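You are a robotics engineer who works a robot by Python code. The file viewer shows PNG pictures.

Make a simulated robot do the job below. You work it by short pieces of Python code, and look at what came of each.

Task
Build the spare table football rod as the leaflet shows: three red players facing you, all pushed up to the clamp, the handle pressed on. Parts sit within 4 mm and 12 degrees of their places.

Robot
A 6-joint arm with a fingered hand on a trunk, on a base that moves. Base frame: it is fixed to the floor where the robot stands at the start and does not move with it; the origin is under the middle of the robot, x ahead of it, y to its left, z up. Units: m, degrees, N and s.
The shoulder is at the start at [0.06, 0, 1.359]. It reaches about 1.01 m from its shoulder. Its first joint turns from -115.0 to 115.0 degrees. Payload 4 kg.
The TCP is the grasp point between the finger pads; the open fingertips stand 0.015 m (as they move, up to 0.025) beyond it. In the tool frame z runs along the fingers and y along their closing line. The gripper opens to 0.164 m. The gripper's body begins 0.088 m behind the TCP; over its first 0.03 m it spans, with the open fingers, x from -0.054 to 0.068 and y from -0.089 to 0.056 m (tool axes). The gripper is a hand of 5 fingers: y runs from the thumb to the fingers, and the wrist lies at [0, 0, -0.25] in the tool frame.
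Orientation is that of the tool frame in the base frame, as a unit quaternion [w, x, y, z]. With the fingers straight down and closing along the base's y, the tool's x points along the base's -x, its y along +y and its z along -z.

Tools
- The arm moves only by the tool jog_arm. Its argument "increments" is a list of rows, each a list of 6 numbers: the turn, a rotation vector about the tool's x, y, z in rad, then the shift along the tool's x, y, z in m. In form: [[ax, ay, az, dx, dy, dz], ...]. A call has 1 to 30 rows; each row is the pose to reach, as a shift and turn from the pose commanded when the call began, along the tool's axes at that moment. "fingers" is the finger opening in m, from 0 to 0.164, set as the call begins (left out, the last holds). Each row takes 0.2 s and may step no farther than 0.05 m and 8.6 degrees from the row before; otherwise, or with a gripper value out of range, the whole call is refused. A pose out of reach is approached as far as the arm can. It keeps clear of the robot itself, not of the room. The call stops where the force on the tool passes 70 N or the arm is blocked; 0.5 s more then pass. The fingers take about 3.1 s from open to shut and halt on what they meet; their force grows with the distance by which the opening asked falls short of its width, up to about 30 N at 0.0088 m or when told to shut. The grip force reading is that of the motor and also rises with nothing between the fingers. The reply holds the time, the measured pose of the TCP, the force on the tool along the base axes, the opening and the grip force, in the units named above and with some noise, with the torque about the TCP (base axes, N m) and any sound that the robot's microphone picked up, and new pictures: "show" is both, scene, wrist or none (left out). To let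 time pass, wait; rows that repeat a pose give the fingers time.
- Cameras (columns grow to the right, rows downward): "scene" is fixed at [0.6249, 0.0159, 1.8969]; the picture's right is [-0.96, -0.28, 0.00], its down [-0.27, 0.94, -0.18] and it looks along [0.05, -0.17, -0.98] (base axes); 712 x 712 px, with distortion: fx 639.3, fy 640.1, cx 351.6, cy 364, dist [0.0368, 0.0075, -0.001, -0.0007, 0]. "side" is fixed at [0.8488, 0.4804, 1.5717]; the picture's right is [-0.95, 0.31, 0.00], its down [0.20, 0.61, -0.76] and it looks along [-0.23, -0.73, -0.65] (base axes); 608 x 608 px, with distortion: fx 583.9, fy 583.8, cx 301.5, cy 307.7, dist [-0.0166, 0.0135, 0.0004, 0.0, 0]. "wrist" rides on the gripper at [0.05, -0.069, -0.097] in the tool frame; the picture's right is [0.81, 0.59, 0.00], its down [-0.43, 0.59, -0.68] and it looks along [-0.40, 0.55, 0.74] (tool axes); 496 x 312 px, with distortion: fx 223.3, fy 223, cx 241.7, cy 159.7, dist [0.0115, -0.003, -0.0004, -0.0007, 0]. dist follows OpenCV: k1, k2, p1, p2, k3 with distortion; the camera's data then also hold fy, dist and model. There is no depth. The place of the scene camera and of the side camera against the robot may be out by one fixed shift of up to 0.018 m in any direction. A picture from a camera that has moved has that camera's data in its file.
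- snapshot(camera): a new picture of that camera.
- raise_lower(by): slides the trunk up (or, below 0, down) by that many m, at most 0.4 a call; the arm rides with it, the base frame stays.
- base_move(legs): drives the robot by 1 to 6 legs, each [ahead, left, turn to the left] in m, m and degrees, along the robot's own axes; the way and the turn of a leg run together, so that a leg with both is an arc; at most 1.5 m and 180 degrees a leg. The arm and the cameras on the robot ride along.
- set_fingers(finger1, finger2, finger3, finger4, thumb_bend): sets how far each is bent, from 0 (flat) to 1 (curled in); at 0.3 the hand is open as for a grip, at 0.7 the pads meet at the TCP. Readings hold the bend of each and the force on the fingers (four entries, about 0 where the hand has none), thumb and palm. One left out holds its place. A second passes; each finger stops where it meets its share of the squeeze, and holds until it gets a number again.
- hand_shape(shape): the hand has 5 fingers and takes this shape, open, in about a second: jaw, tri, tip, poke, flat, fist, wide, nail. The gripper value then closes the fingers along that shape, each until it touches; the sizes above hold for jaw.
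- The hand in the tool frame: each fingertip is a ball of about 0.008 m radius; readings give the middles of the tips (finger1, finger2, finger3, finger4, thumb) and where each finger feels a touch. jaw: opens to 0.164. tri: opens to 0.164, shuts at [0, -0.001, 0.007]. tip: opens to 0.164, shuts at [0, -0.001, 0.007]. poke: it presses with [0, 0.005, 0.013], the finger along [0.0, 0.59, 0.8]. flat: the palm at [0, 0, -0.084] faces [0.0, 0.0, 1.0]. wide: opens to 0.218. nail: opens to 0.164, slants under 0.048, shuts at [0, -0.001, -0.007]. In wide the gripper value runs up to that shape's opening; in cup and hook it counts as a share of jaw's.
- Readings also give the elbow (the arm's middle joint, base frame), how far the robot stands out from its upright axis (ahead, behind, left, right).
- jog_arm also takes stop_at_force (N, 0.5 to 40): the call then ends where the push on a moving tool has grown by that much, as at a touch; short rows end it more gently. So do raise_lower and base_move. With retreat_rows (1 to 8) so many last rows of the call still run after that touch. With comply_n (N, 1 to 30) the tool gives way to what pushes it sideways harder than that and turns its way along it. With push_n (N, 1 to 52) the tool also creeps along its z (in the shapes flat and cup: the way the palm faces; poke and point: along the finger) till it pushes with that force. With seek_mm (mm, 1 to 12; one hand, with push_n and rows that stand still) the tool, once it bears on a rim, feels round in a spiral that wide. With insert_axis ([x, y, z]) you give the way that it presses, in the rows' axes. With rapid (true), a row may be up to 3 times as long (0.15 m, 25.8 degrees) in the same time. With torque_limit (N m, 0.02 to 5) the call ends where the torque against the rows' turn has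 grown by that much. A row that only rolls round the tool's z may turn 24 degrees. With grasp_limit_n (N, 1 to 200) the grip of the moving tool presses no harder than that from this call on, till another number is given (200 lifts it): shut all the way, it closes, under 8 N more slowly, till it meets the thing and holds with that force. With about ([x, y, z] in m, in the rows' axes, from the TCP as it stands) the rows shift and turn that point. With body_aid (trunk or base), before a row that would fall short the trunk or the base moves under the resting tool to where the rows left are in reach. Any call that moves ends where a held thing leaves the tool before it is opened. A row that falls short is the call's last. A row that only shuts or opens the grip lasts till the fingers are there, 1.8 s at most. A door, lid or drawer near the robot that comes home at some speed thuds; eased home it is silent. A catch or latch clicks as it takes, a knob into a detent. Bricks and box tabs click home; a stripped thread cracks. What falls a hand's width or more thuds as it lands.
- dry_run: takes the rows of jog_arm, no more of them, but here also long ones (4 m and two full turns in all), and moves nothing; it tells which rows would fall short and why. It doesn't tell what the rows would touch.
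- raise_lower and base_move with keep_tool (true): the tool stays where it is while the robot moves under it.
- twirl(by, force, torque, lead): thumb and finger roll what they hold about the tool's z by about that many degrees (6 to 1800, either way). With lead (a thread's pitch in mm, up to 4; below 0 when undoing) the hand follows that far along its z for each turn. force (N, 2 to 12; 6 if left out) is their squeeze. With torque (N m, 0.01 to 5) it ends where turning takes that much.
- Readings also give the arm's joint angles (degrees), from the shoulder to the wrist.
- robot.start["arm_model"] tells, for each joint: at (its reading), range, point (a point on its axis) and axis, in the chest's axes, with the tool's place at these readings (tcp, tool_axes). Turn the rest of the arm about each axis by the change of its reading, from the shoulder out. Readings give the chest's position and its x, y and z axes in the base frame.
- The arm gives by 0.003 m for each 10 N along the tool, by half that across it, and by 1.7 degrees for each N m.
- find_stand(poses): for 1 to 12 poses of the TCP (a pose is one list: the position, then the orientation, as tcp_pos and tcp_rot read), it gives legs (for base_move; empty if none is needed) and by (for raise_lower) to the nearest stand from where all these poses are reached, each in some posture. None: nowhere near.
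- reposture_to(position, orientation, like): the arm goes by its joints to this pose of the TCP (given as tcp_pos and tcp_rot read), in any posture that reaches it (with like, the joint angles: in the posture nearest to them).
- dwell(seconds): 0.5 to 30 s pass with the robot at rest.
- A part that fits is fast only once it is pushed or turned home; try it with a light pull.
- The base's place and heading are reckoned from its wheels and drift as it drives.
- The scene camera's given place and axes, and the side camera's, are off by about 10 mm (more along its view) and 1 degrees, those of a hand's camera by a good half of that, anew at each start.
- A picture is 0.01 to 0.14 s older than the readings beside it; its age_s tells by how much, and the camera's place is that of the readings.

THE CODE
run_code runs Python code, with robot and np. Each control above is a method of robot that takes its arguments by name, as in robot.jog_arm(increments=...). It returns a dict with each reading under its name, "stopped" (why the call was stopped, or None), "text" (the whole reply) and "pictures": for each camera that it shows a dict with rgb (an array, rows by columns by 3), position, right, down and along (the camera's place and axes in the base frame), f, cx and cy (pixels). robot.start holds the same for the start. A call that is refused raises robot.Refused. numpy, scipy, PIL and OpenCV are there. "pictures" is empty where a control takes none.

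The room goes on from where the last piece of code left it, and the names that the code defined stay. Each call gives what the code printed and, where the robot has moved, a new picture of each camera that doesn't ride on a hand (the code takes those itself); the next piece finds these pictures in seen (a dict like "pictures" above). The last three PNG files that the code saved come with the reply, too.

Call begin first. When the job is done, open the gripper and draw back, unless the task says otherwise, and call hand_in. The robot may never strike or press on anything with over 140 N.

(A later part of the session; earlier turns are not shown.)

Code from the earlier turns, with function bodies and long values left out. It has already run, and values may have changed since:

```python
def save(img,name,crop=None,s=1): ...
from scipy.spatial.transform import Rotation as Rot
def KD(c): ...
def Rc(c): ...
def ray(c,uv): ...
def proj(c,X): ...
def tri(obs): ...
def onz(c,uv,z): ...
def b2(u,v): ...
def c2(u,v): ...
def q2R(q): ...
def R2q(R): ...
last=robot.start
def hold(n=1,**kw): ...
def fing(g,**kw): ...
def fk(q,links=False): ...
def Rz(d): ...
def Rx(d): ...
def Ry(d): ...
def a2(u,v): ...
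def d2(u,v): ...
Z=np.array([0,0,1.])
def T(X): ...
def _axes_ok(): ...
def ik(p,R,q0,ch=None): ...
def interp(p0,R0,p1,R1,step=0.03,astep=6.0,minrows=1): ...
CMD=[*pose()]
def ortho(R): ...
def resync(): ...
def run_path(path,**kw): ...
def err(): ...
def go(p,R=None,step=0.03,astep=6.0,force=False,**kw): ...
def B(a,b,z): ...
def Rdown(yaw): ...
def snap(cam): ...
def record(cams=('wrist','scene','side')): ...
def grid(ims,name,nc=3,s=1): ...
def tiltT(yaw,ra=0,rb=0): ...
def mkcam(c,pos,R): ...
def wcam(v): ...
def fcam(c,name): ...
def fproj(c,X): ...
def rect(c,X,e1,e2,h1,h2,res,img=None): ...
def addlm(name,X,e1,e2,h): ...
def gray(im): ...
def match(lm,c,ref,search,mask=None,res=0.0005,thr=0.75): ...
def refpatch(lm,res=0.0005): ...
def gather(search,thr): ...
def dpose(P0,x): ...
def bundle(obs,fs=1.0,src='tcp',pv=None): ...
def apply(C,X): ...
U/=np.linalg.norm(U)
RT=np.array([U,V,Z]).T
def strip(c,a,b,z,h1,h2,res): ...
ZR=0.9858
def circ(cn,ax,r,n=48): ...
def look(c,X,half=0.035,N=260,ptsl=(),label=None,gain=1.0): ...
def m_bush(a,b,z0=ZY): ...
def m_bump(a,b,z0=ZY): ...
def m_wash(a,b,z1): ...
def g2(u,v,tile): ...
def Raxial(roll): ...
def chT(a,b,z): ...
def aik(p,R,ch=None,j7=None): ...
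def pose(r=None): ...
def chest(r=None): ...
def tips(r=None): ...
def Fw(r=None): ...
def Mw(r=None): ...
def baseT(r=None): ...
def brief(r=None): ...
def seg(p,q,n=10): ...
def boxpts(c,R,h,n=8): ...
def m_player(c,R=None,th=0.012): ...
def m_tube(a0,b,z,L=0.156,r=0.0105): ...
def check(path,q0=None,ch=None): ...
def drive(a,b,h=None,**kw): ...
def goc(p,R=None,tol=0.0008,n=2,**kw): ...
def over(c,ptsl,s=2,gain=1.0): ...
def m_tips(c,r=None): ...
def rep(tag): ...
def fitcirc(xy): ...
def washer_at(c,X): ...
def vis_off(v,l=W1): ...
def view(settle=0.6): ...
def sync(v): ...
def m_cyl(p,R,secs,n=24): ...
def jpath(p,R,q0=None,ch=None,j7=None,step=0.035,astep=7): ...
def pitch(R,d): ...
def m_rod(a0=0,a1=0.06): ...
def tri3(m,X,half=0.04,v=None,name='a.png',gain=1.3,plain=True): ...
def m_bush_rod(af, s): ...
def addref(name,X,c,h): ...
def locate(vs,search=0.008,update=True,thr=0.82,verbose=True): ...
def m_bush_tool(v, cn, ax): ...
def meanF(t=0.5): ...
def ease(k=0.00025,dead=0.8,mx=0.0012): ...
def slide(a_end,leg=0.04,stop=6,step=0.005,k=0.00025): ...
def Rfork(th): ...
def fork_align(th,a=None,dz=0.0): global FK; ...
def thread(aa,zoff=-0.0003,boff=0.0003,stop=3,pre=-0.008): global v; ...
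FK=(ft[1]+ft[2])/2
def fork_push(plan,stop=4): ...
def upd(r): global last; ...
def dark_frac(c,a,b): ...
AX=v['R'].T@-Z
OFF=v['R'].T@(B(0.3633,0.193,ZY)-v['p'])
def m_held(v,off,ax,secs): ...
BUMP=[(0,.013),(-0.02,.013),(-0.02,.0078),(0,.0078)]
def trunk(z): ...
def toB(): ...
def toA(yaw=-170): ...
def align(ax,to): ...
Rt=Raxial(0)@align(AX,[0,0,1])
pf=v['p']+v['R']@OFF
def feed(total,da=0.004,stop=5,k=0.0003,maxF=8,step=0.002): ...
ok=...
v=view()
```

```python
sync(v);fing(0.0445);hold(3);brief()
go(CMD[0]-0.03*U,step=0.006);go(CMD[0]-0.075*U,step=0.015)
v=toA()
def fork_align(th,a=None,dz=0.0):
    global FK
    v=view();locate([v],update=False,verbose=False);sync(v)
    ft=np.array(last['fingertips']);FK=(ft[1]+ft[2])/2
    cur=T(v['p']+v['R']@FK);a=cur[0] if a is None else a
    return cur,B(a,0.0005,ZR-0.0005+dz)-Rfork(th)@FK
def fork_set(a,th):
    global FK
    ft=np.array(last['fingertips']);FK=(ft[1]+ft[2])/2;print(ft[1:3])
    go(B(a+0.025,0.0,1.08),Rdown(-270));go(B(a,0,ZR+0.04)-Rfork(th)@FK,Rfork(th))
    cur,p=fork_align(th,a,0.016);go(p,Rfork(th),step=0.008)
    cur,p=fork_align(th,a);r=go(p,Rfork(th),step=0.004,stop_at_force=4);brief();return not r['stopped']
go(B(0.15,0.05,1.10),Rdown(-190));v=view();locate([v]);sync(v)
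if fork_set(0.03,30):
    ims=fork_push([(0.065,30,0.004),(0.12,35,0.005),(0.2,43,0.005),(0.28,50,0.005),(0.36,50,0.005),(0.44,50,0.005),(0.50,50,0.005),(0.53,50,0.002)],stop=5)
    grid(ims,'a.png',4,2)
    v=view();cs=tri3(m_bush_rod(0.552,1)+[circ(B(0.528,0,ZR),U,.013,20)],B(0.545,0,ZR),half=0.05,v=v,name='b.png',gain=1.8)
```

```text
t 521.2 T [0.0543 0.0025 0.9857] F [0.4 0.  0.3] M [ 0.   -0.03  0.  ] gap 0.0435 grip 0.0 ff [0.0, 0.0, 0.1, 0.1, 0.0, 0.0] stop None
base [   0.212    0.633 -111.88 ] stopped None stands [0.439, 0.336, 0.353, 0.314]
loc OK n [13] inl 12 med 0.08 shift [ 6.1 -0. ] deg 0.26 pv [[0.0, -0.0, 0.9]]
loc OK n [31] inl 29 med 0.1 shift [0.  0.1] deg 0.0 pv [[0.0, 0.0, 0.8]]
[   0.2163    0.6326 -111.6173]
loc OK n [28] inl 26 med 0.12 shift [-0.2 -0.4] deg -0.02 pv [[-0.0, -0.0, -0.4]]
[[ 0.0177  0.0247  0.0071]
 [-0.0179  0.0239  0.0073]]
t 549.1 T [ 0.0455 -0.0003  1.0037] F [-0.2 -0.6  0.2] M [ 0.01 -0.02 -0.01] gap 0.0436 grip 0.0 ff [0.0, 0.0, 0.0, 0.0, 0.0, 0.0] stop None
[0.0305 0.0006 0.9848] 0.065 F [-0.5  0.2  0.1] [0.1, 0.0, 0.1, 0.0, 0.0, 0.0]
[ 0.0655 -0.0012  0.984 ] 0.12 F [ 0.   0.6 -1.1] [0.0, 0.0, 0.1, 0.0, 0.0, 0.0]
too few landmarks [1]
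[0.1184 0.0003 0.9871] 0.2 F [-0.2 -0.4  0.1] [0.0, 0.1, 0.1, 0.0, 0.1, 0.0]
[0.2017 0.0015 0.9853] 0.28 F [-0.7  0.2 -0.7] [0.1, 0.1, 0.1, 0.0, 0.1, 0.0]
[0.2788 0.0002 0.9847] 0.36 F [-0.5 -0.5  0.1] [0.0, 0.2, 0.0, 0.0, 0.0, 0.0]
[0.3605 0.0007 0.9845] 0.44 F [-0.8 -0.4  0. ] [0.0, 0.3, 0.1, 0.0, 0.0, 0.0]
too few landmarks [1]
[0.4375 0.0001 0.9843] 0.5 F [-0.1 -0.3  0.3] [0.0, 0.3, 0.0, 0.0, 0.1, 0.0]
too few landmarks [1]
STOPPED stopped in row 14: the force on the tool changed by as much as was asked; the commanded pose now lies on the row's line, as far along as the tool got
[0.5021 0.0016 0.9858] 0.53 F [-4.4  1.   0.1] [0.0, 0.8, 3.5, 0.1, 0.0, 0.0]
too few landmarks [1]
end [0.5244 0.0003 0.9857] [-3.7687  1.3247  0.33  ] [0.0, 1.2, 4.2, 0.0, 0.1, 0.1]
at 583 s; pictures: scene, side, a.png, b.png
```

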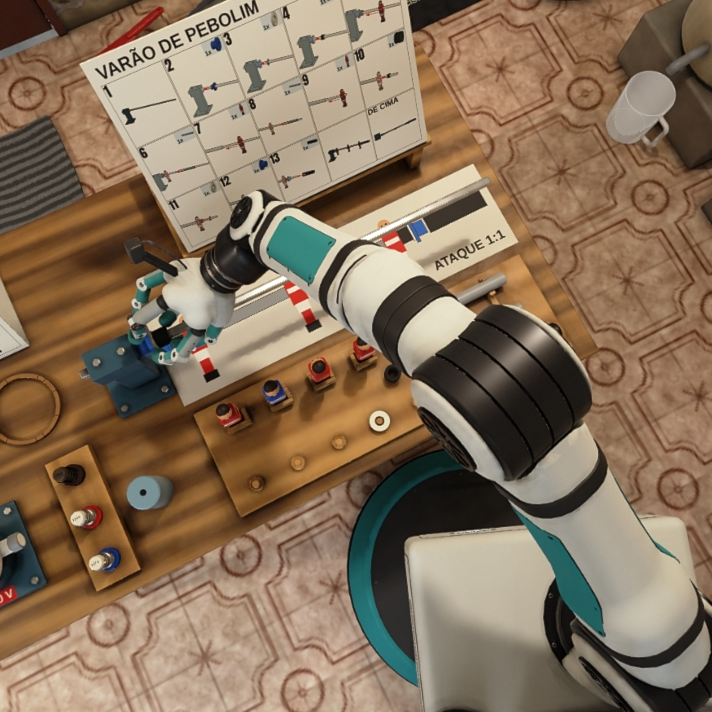

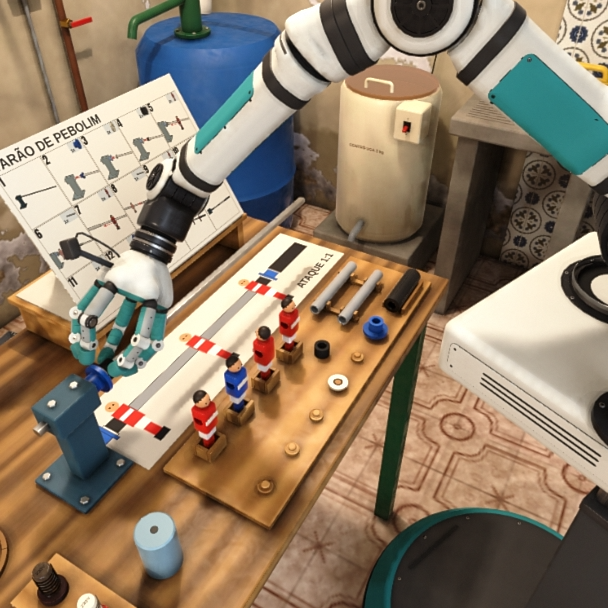

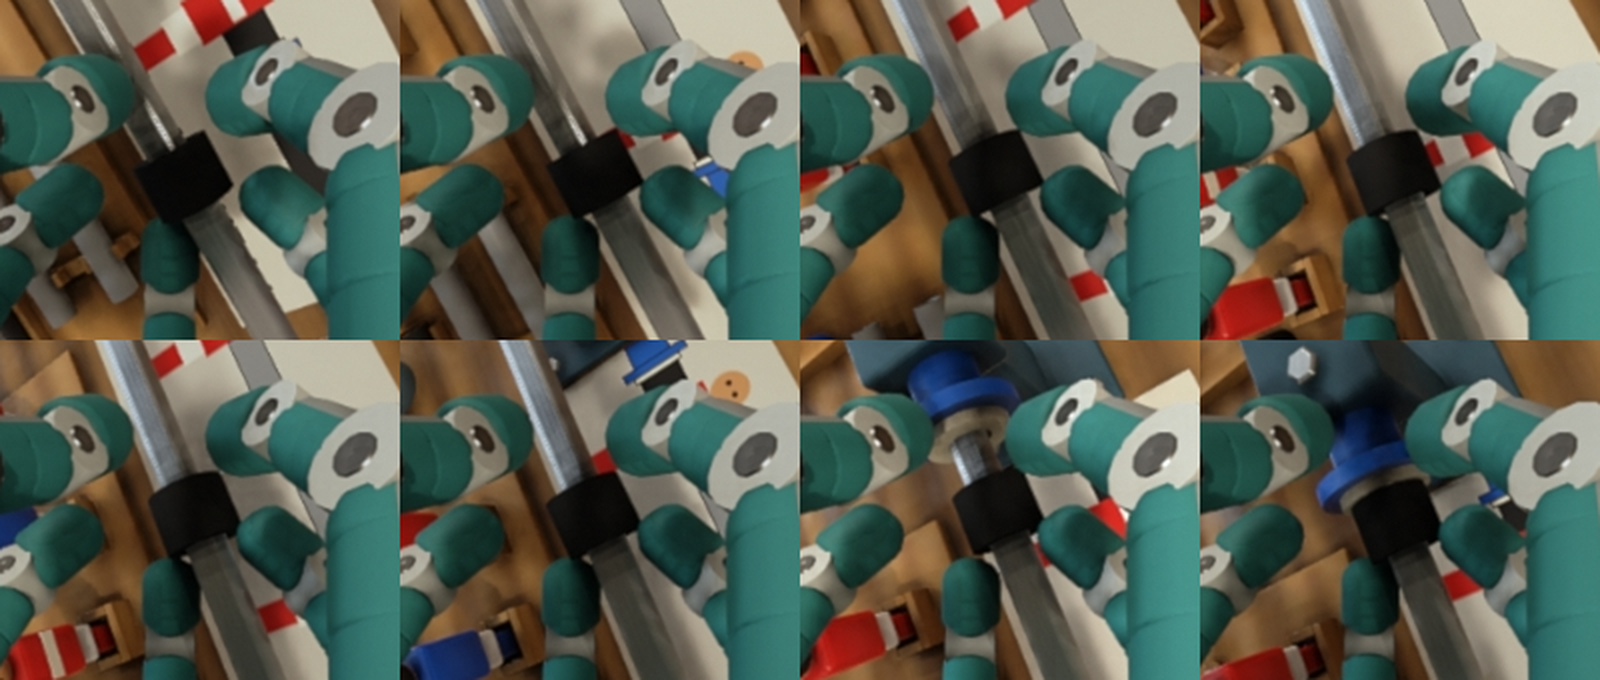

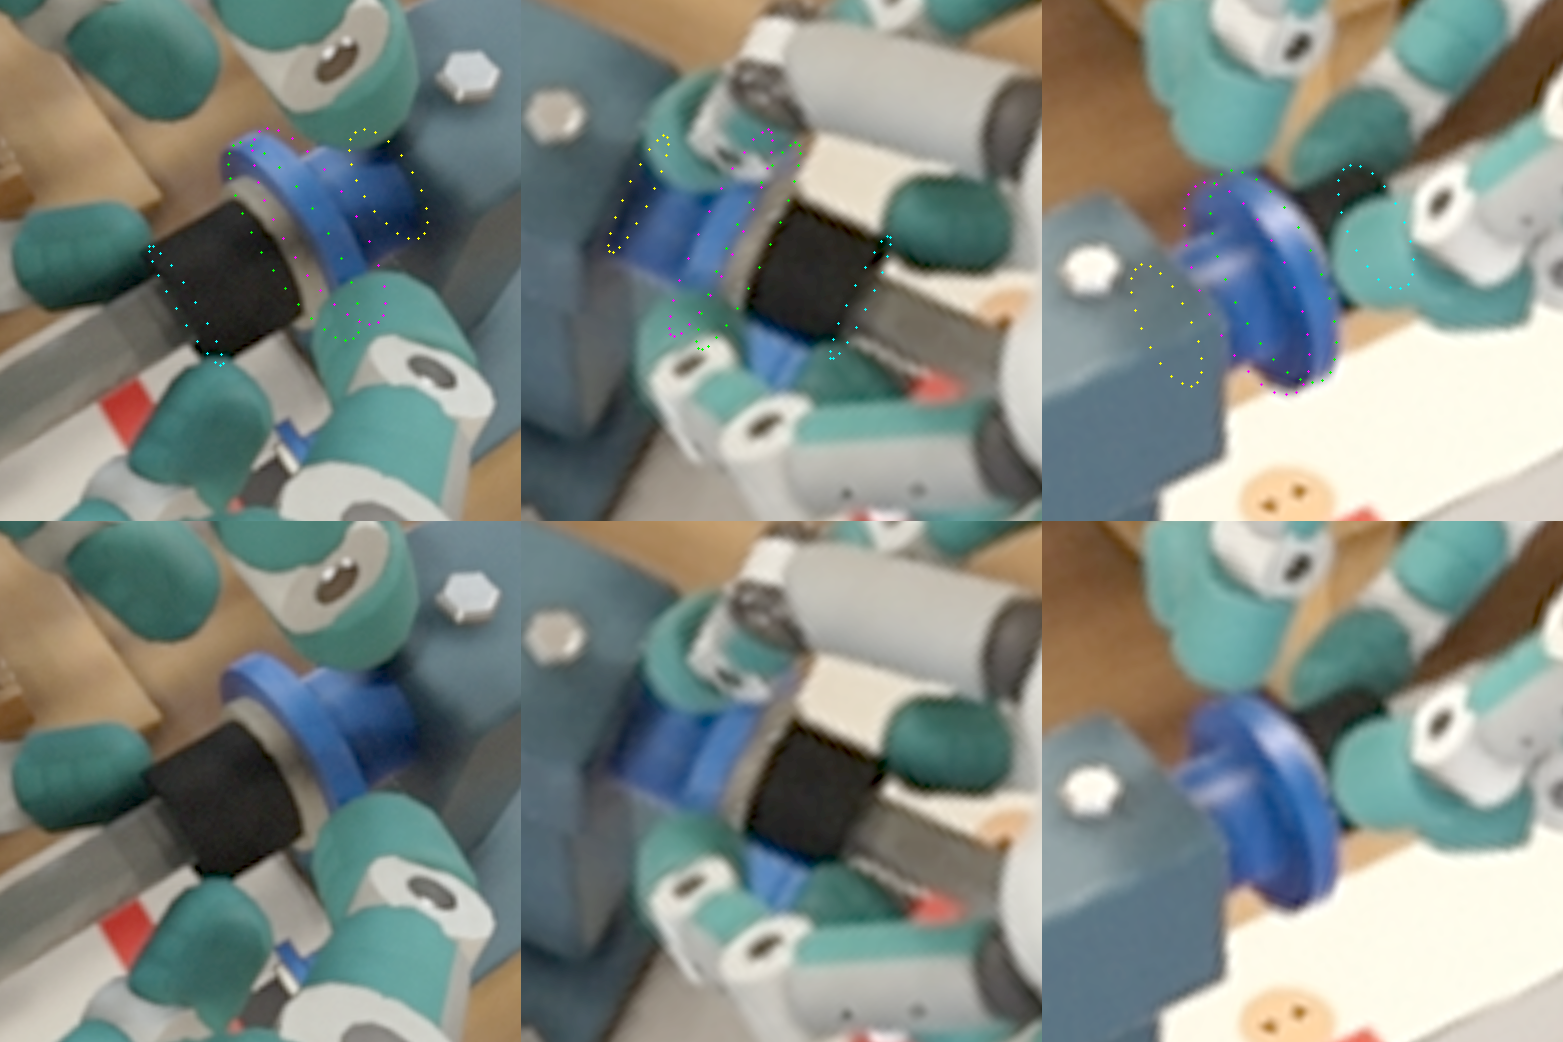

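```python
go(CMD[0]-0.03*U,step=0.01);go(CMD[0]+0.07*Z-0.02*U)
go(B(0.45,0.08,1.11),Rdown(-220));go(B(0.45,0.17,1.09),Rdown(-160))
upd(robot.hand_shape(shape='tri'));hold(3)
v1=view();locate([v1]);sync(v1)
go(B(0.505,0.134,1.04),Rdown(-180));fing(0.056);hold(4)
v=view();locate([v],update=False);sync(v);print(T(v['p']))
def m_pl(c,R=None,th=0.012,w=0.014):
    R=RT if R is None else R
    return [boxpts(c+R@[0,0,-0.0025],R,[w,th,0.0225],9),np.vstack([circ(c+s*w*R[:,0],R[:,0],0.008,20) for s in(1,)]),np.vstack([circ(c+0.032*R[:,2],R[:,k],0.011,16) for k in range(3)])]
c1=B(0.505,0.134,0.9395)
sd=fcam(snap('side'),'side')
cs=[wcam(v1),wcam(v),sd]
grid([look(k,c1,0.05,520,m_pl(c1),gain=1.4) for k in cs]+[look(k,c1,0.05,520,gain=1.4) for k in cs],'a.png',3)
```

```text
loc OK n [60] inl 59 med 0.09 shift [0.3 0.5] deg 0.12 pv [[0.0, 0.0, 0.2]]
loc OK n [49] inl 49 med 0.09 shift [-0.3 -0.2] deg -0.04 pv [[-0.0, -0.0, 0.5]]
[0.5071 0.1353 1.0414]
at 600 s; pictures: scene, side, a.png
```

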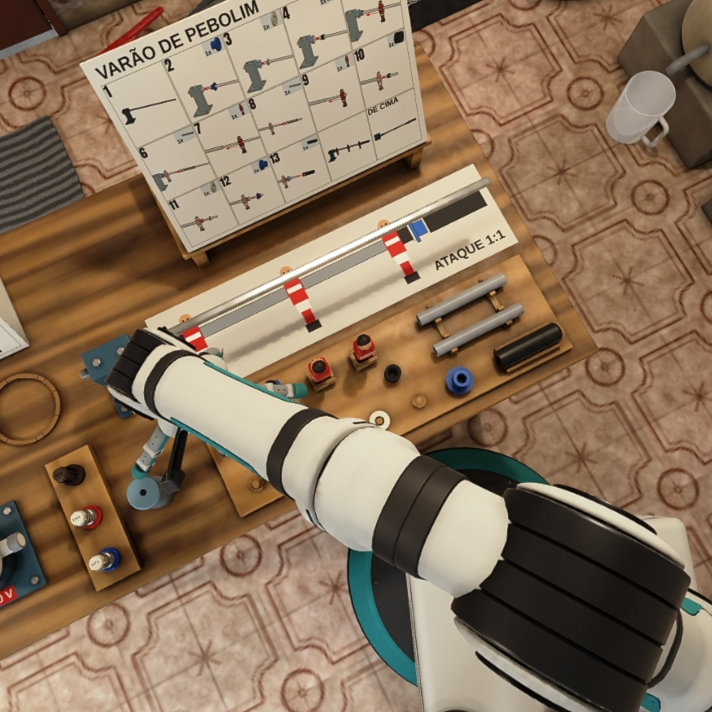

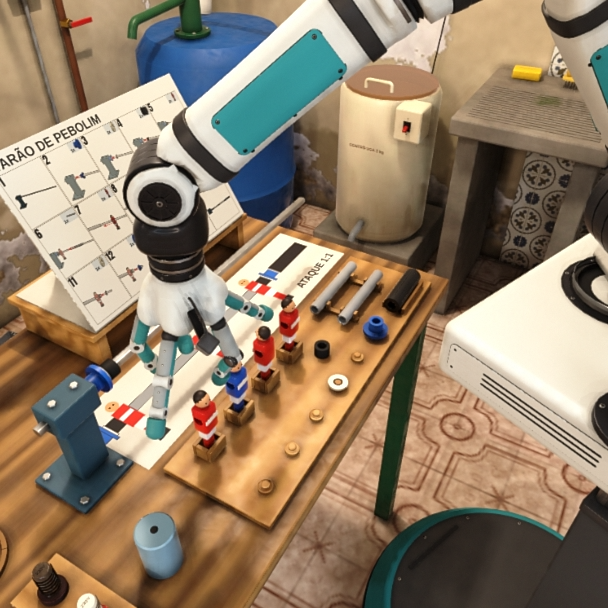

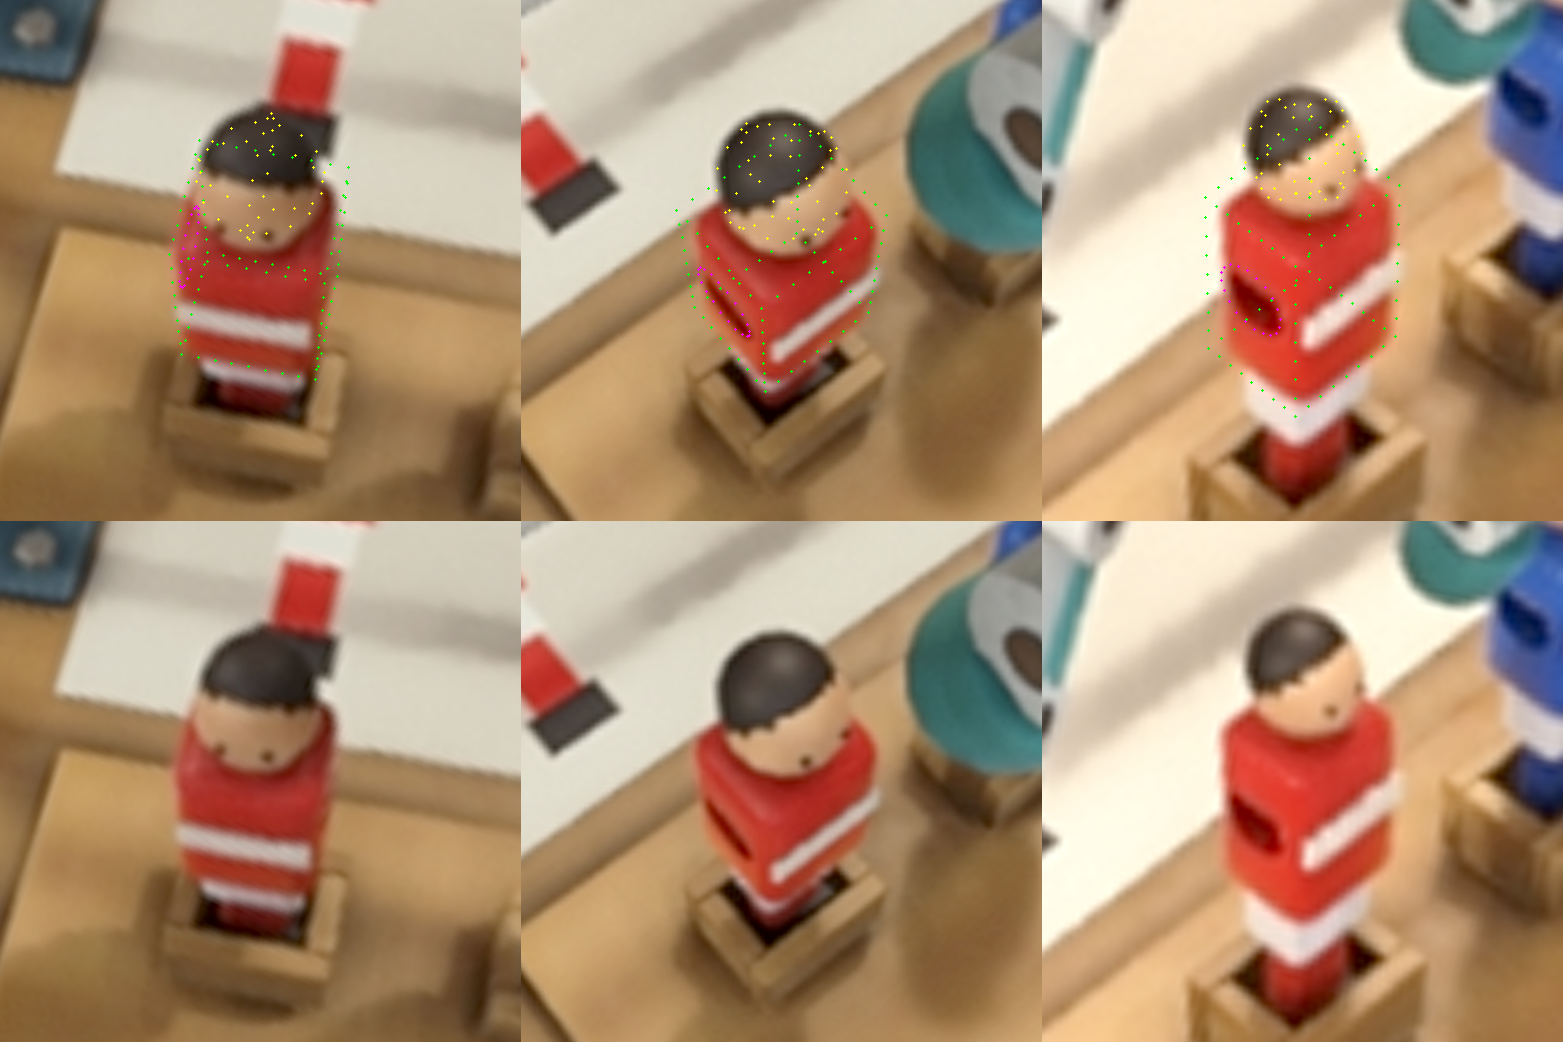

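```python
def descend(p,R,zs,stop=2.5,step=0.005):
    global v
    for dz in zs:
        r=go(p+dz*Z,R,step=step,stop_at_force=stop);v=view();locate([v],update=False,verbose=False);print(dz,T(v['p']),r['finger forces']);sync(v)
        if r['stopped']: return False
    return True
c1=B(0.505,0.1345,0.9395);Rg=Rdown(-180);pg=c1+0.0125*Z
ok=descend(pg,Rg,[0.05,0.02,0.0])
print(np.array([T(v['p']+v['R']@t) for t in last['fingertips']]))
c=wcam(v);save(over(c,m_pl(c1)+[m_tips(c)],2.5,1.2),'a.png');save(snap('side')['rgb'],'b.png',(100,280,320,500),4)
```

```text
0.05 [0.5047 0.1337 0.9989] [0.0, 0.1, 0.0, 0.1, 0.1, 0.1]
0.02 [0.5033 0.1343 0.9727] [0.0, 0.0, 0.0, 0.1, 0.0, 0.0]
0.0 [0.5058 0.1341 0.9529] [0.0, 0.0, 0.1, 0.1, 0.0, 0.0]
[[0.6192 0.1709 0.9642]
 [0.5275 0.1041 0.9461]
 [0.4849 0.1063 0.9469]
 [0.3939 0.1707 0.963 ]
 [0.5055 0.1701 0.9453]]
at 607 s; pictures: scene, side, a.png, b.png
```

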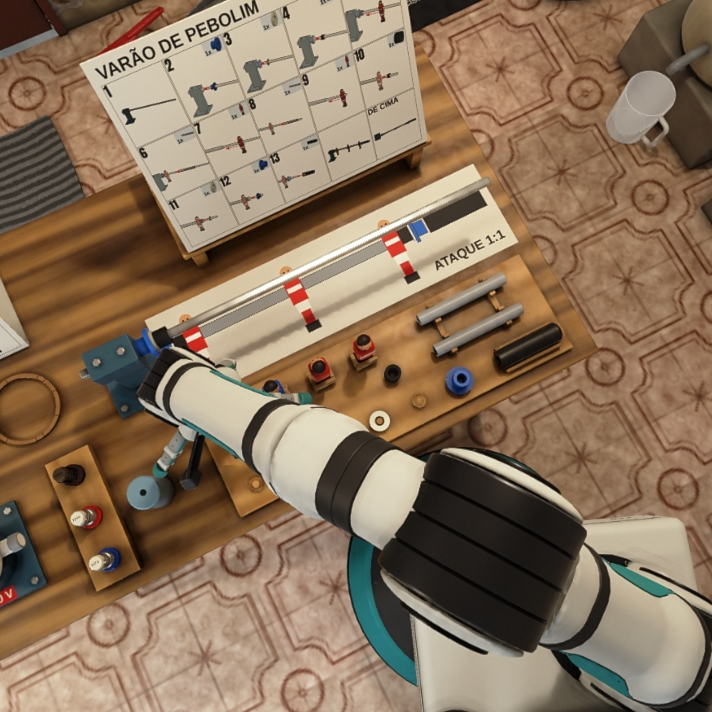

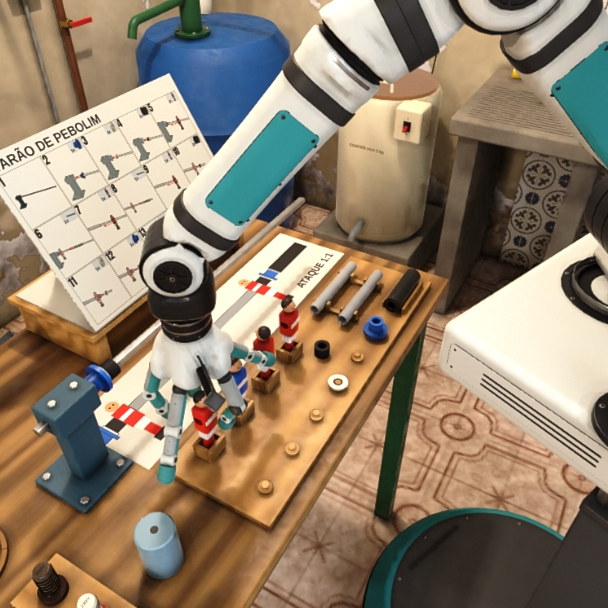

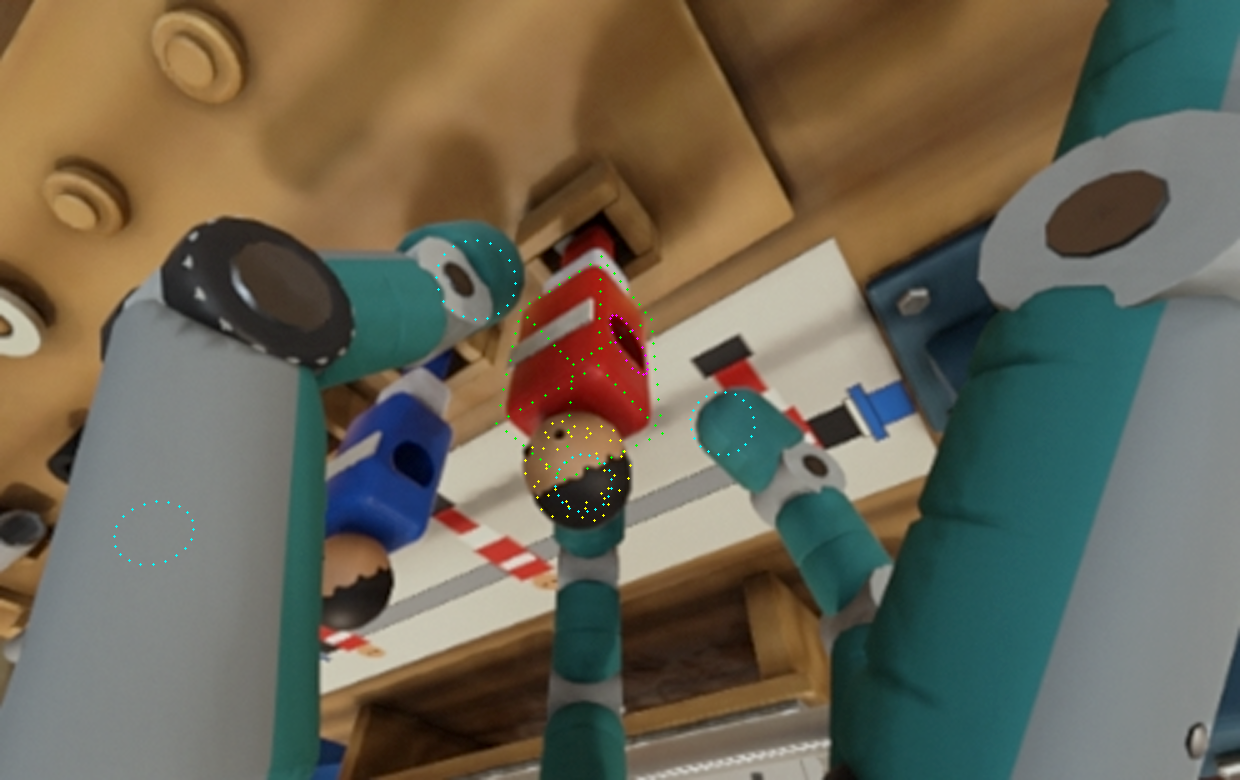

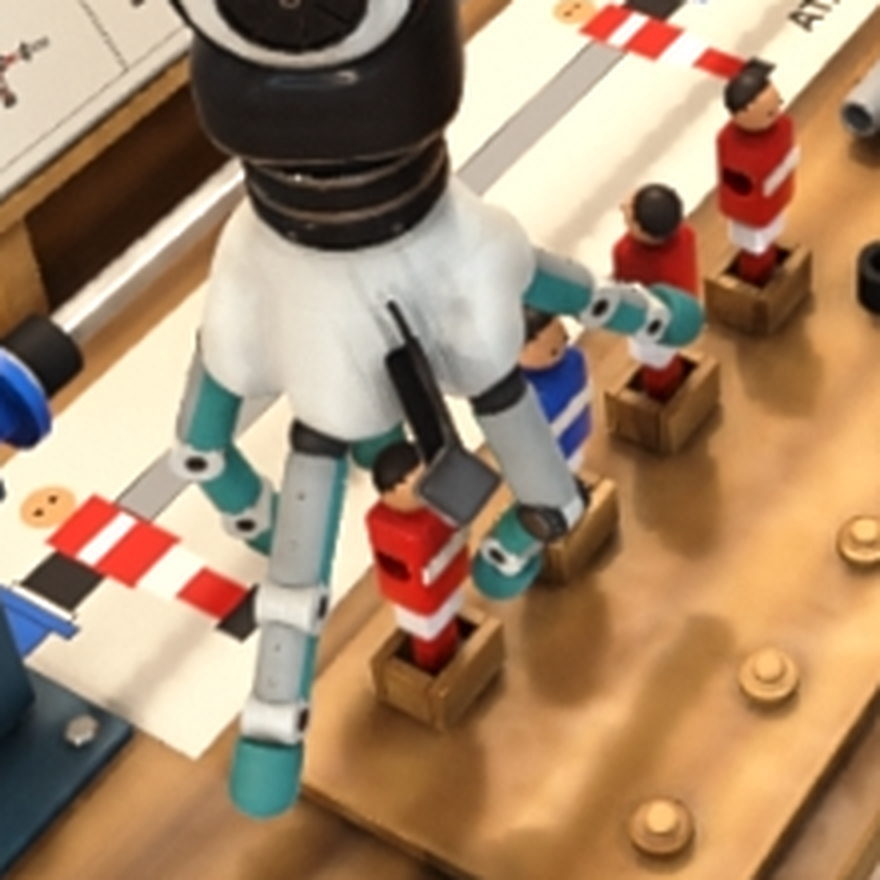

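```python
go(B(0.505,0.1324,0.952),Rg);fing(0.036);hold(3);brief()
hold(8,fingers=0.0,grasp_limit_n=7.5);hold(4);brief();print(np.array(last['fingertips']),last.get('touch'))
v=view();locate([v],update=False);c=wcam(v);print(T(v['p']));save(over(c,m_pl(c1),2.5,1.2),'a.png');save(snap('side')['rgb'],'b.png',(100,280,320,500),4)
```

```text
t 609.3 T [0.5048 0.1328 0.9513] F [0.5 1.  0.3] M [ 0.02 -0.02  0.01] gap 0.0353 grip 0.1 ff [0.0, 0.0, 0.0, 0.0, 0.0, 0.0] stop None
t 612.9 T [0.5048 0.1328 0.9512] F [0.1 0.2 0.6] M [-0.02  0.01 -0.02] gap 0.0229 grip 7.4 ff [0.0, 4.5, 3.4, 0.1, 7.6, 0.1] stop None
[[ 0.092  -0.0307  0.0033]
 [ 0.011   0.0154  0.0064]
 [-0.0106  0.0145  0.0063]
 [-0.0927 -0.03    0.0044]
 [ 0.0002 -0.0189  0.0072]] [None, [0.0113, 0.0097, 0.006], [-0.011, 0.0094, 0.0038], None, [-0.0002, -0.0147, 0.0054]]
loc OK n [20] inl 19 med 0.15 shift [-0.2 -0.3] deg 0.01 pv [[-0.0, -0.0, 1.1]]
[0.5049 0.1326 0.9522]
at 614 s; pictures: scene, side, a.png, b.png
```

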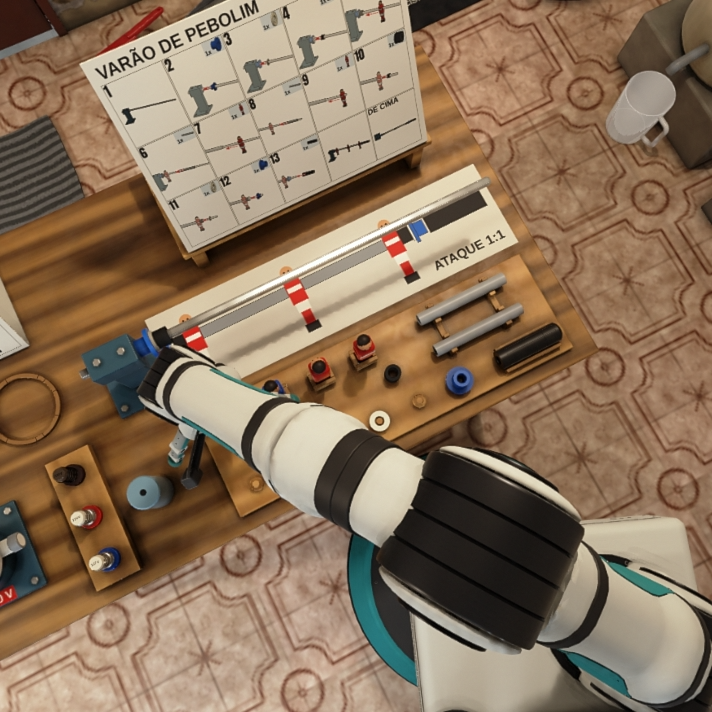

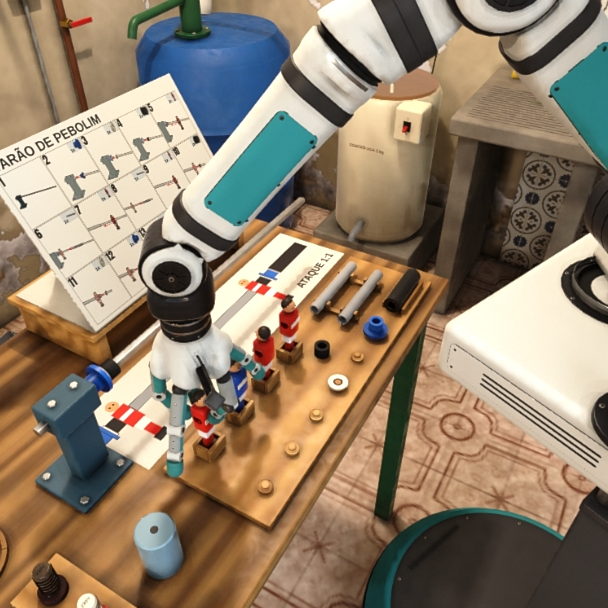

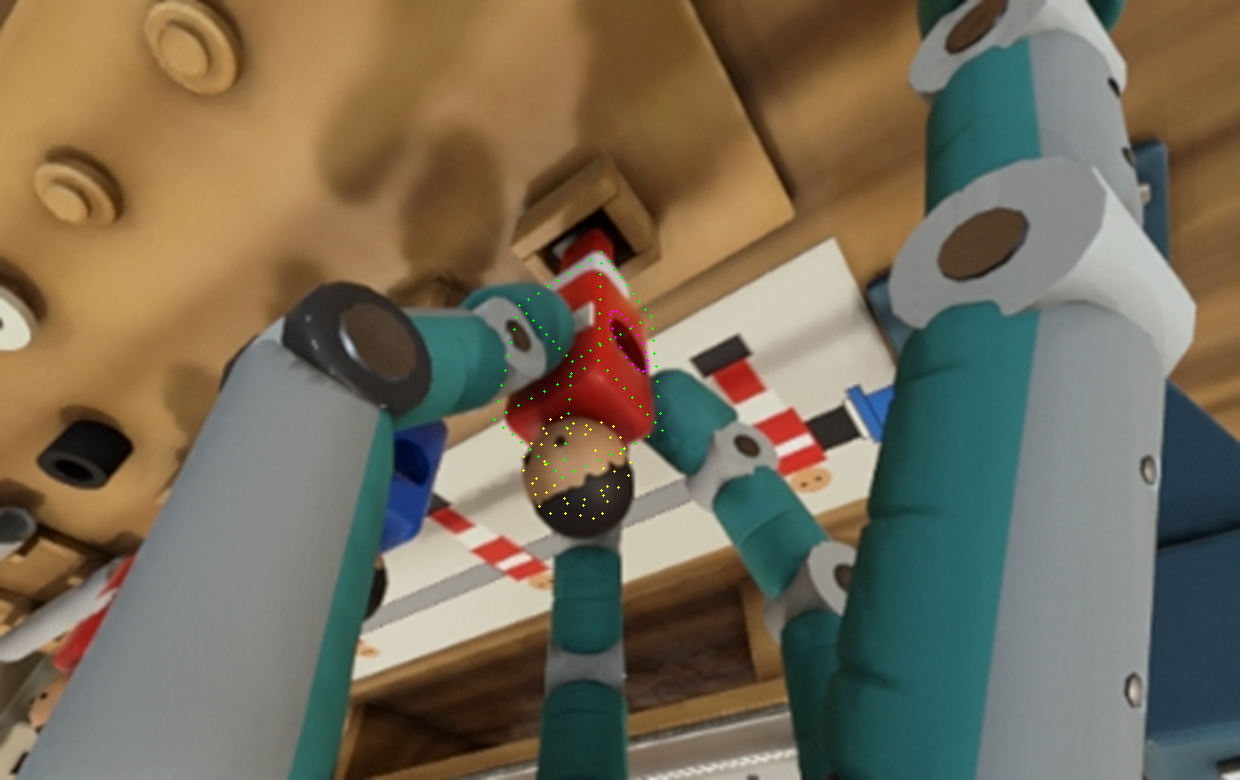

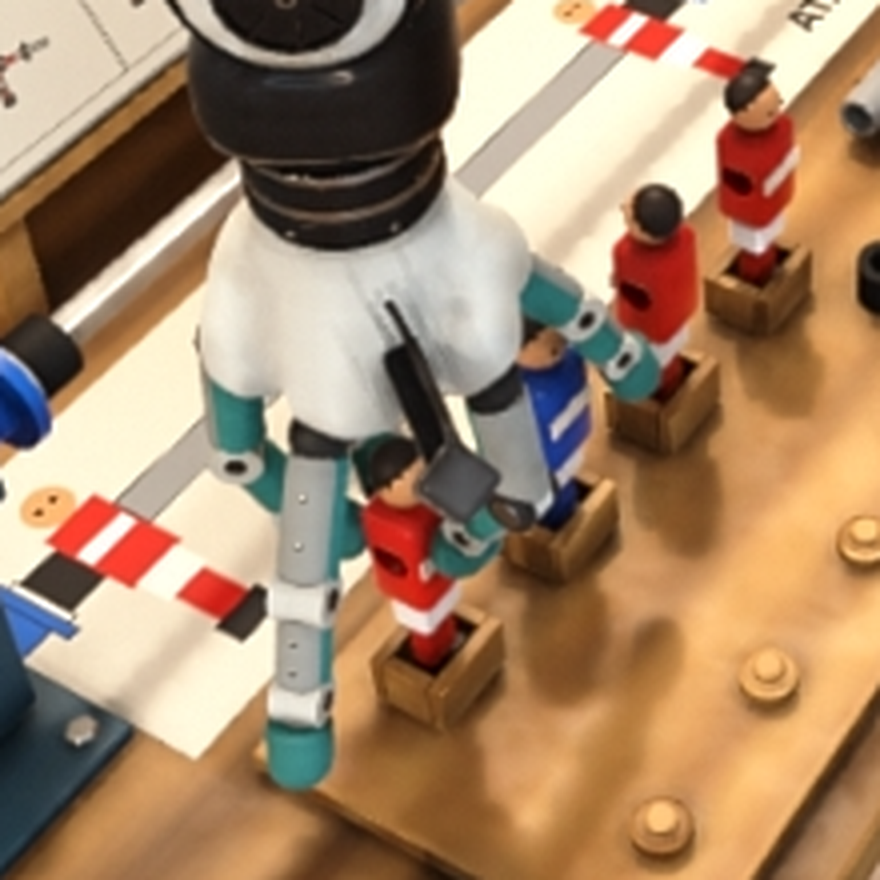

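```python
sync(v)
go(CMD[0]+0.035*Z,step=0.005,stop_at_force=4);brief()
go(B(0.505,0.1324,1.10),step=0.02)
PC=np.array([0.0,-0.0012,0.0122])   # bore centre in the tool
PR=Rdown(-180).T@RT                  # player axes in the tool
OFF=PC+PR@[0.014,0,0];Rt=RT@PR.T
go(B(0.2,0.07,1.11),Rt);v=view();locate([v]);sync(v)
go(B(-0.04,0.0,1.10),Rt);go(B(-0.025,0.0005,ZR)-Rt@OFF,Rt,step=0.015);brief()
v=view();print('read',T(v['p']+v['R']@OFF));locate([v],update=False);print('vis',T(v['p']+v['R']@OFF))
def m_pl2(c,R): return m_pl(c,R)[:2]+[np.vstack([circ(c+0.032*R[:,2],R[:,k],0.0115,14) for k in range(3)]+[boxpts(c+R@[0,0,-0.072],R,[0.012,0.008,0.007],4)])]
cp=v['p']+v['R']@PC
cs=tri3(m_pl2(cp,v['R']@PR)+m_rod(),cp-0.012*Z+0.01*U,half=0.065,v=v)
```

```text
t 615.6 T [0.5058 0.1331 0.9881] F [ 0.3  0.3 -0.3] M [-0.02 -0.04 -0.02] gap 0.0226 grip 7.8 ff [0.0, 4.5, 3.6, 0.0, 7.9, 0.0] stop None
loc OK n [25] inl 25 med 0.09 shift [-0.3 -0.3] deg -0.07 pv [[-0.0, -0.0, 0.0]]
t 624.9 T [-0.0406 -0.0009  0.9973] F [-0.5 -0.1  0.4] M [0.01 0.   0.02] gap 0.0236 grip 7.6 ff [0.1, 5.1, 3.3, 0.0, 7.9, 0.1] stop None
read [-0.0267  0.0002  0.9848]
loc OK n [4] inl 3 med 0.14 shift [0.3 0.7] deg 0.04 pv [[0.0, 0.1, -0.1]]
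vis [-0.0263  0.001   0.9847]
at 626 s; pictures: scene, side, a.png
```

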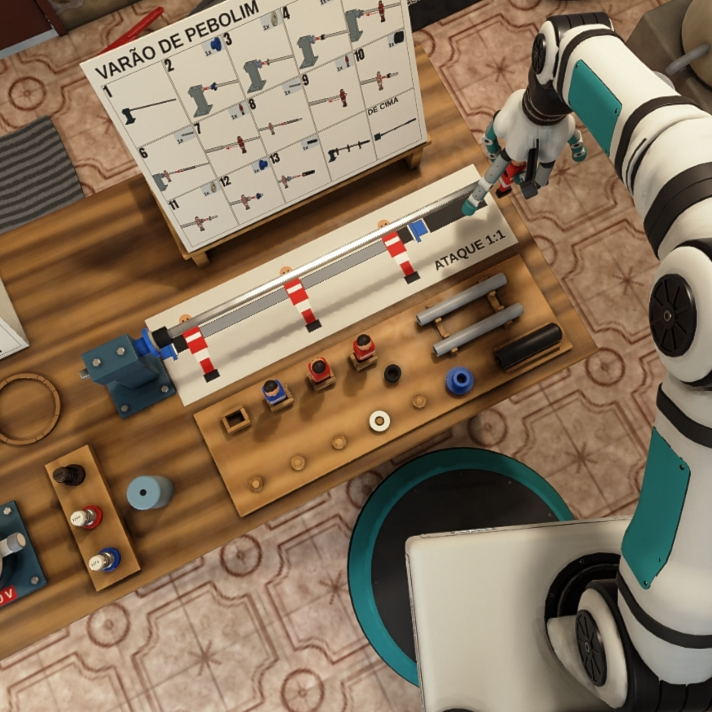

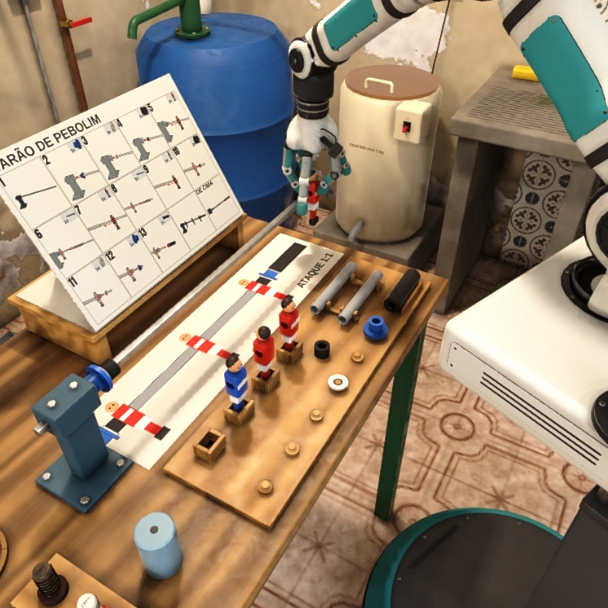

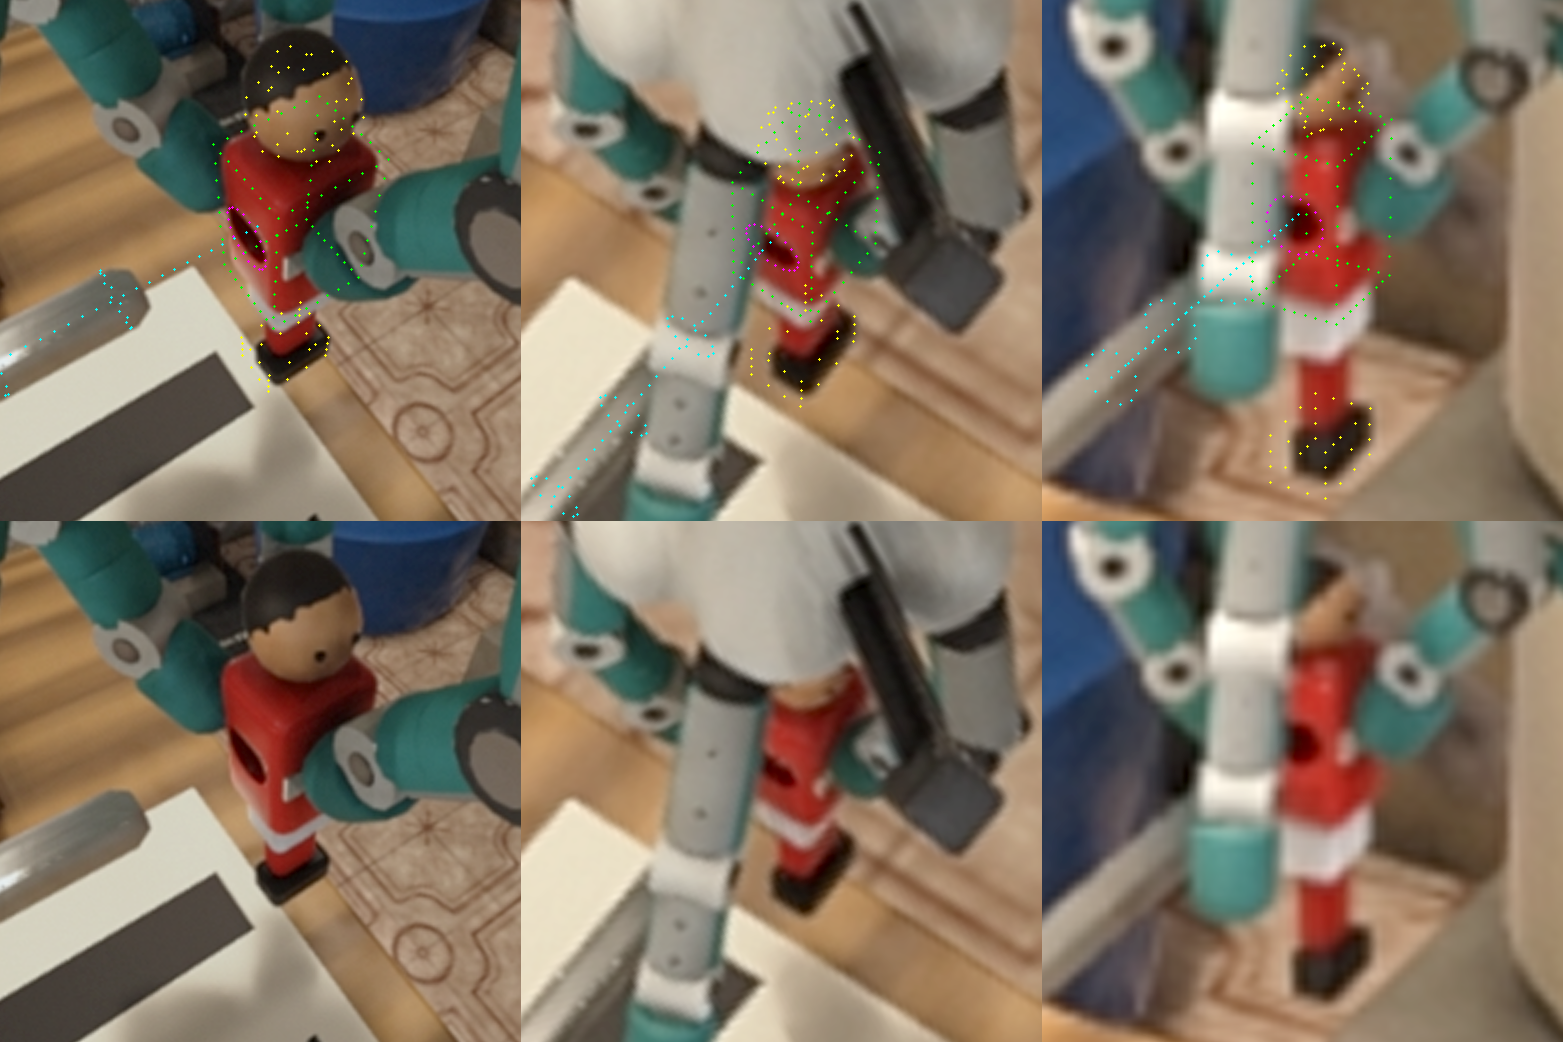

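```python
def pre(a=-0.006,b=0.0007,z=None):
    global v
    z=ZR if z is None else z
    sync(v);go(B(a-0.004,b,z)-Rt@OFF,Rt,step=0.006)
    v=view();locate([v],update=False,verbose=False);print('pre',T(v['p']+v['R']@OFF));sync(v)
    go(B(a,b,z)-Rt@OFF,Rt,step=0.003)
pre()
ok=feed(0.04,0.004,stop=4)
v=view();locate([v],update=False);print(ok,T(v['p']+v['R']@OFF));cp=v['p']+v['R']@PC
cs=tri3(m_pl2(cp,v['R']@PR)+m_rod(),cp-0.012*Z+0.01*U,half=0.065,v=v,plain=False)
```

```text
too few landmarks [1]
pre [-0.0088 -0.0003  0.9856]
F0 [-0.3  0.2 -0.6] F [-0.3 -0.3  0. ] M [-0.01 -0.    0.  ] at [-0.0018  0.0016  0.9854]
F0 [-0.2  0.2 -0.2] F [-2.6 -0.4 -0.6] M [ 0.03  0.02 -0.01] at [ 0.0018 -0.0007  0.9861]
F0 [-1.3 -0.7 -1.4] F [-3.2 -3.  -1.5] M [-0.03  0.05 -0.07] at [0.004  0.0019 0.9847]
F0 [-3.3 -2.7 -1.8] F [ 0.1 -0.2 -1.9] M [ 0.01  0.   -0.01] at [ 0.0106 -0.001   0.9838]
F0 [-0.  -0.2 -2.2] F [-0.7 -2.2 -0.6] M [-0.    0.01  0.  ] at [0.0143 0.0001 0.9839]
F0 [-0.5 -2.5 -0.5] F [-1.5 -1.3 -0.2] M [-0.01 -0.    0.  ] at [ 0.0185 -0.0003  0.9823]
F0 [-0.7 -1.  -0.5] F [-0.6 -1.  -3. ] M [-0.01 -0.    0.02] at [0.0223 0.0009 0.9846]
F0 [-0.6 -0.8 -1.6] F [-0.  -1.1 -0.4] M [-0.03  0.01  0.  ] at [0.0265 0.0005 0.9829]
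F0 [-0.3 -1.2 -0.2] F [ 0.4 -1.5 -0.4] M [-0.01 -0.02  0.01] at [ 0.0319 -0.0008  0.9829]
F0 [-0.2 -1.8  0.1] F [-0.4  0.  -0.6] M [0.01 0.   0.02] at [ 0.0349 -0.0004  0.9835]
loc OK n [12] inl 9 med 0.4 shift [0.3 0.6] deg 0.04 pv [[0.0, 0.1, -0.5]]
True [0.0354 0.     0.9826]
at 644 s; pictures: scene, side, a.png
```

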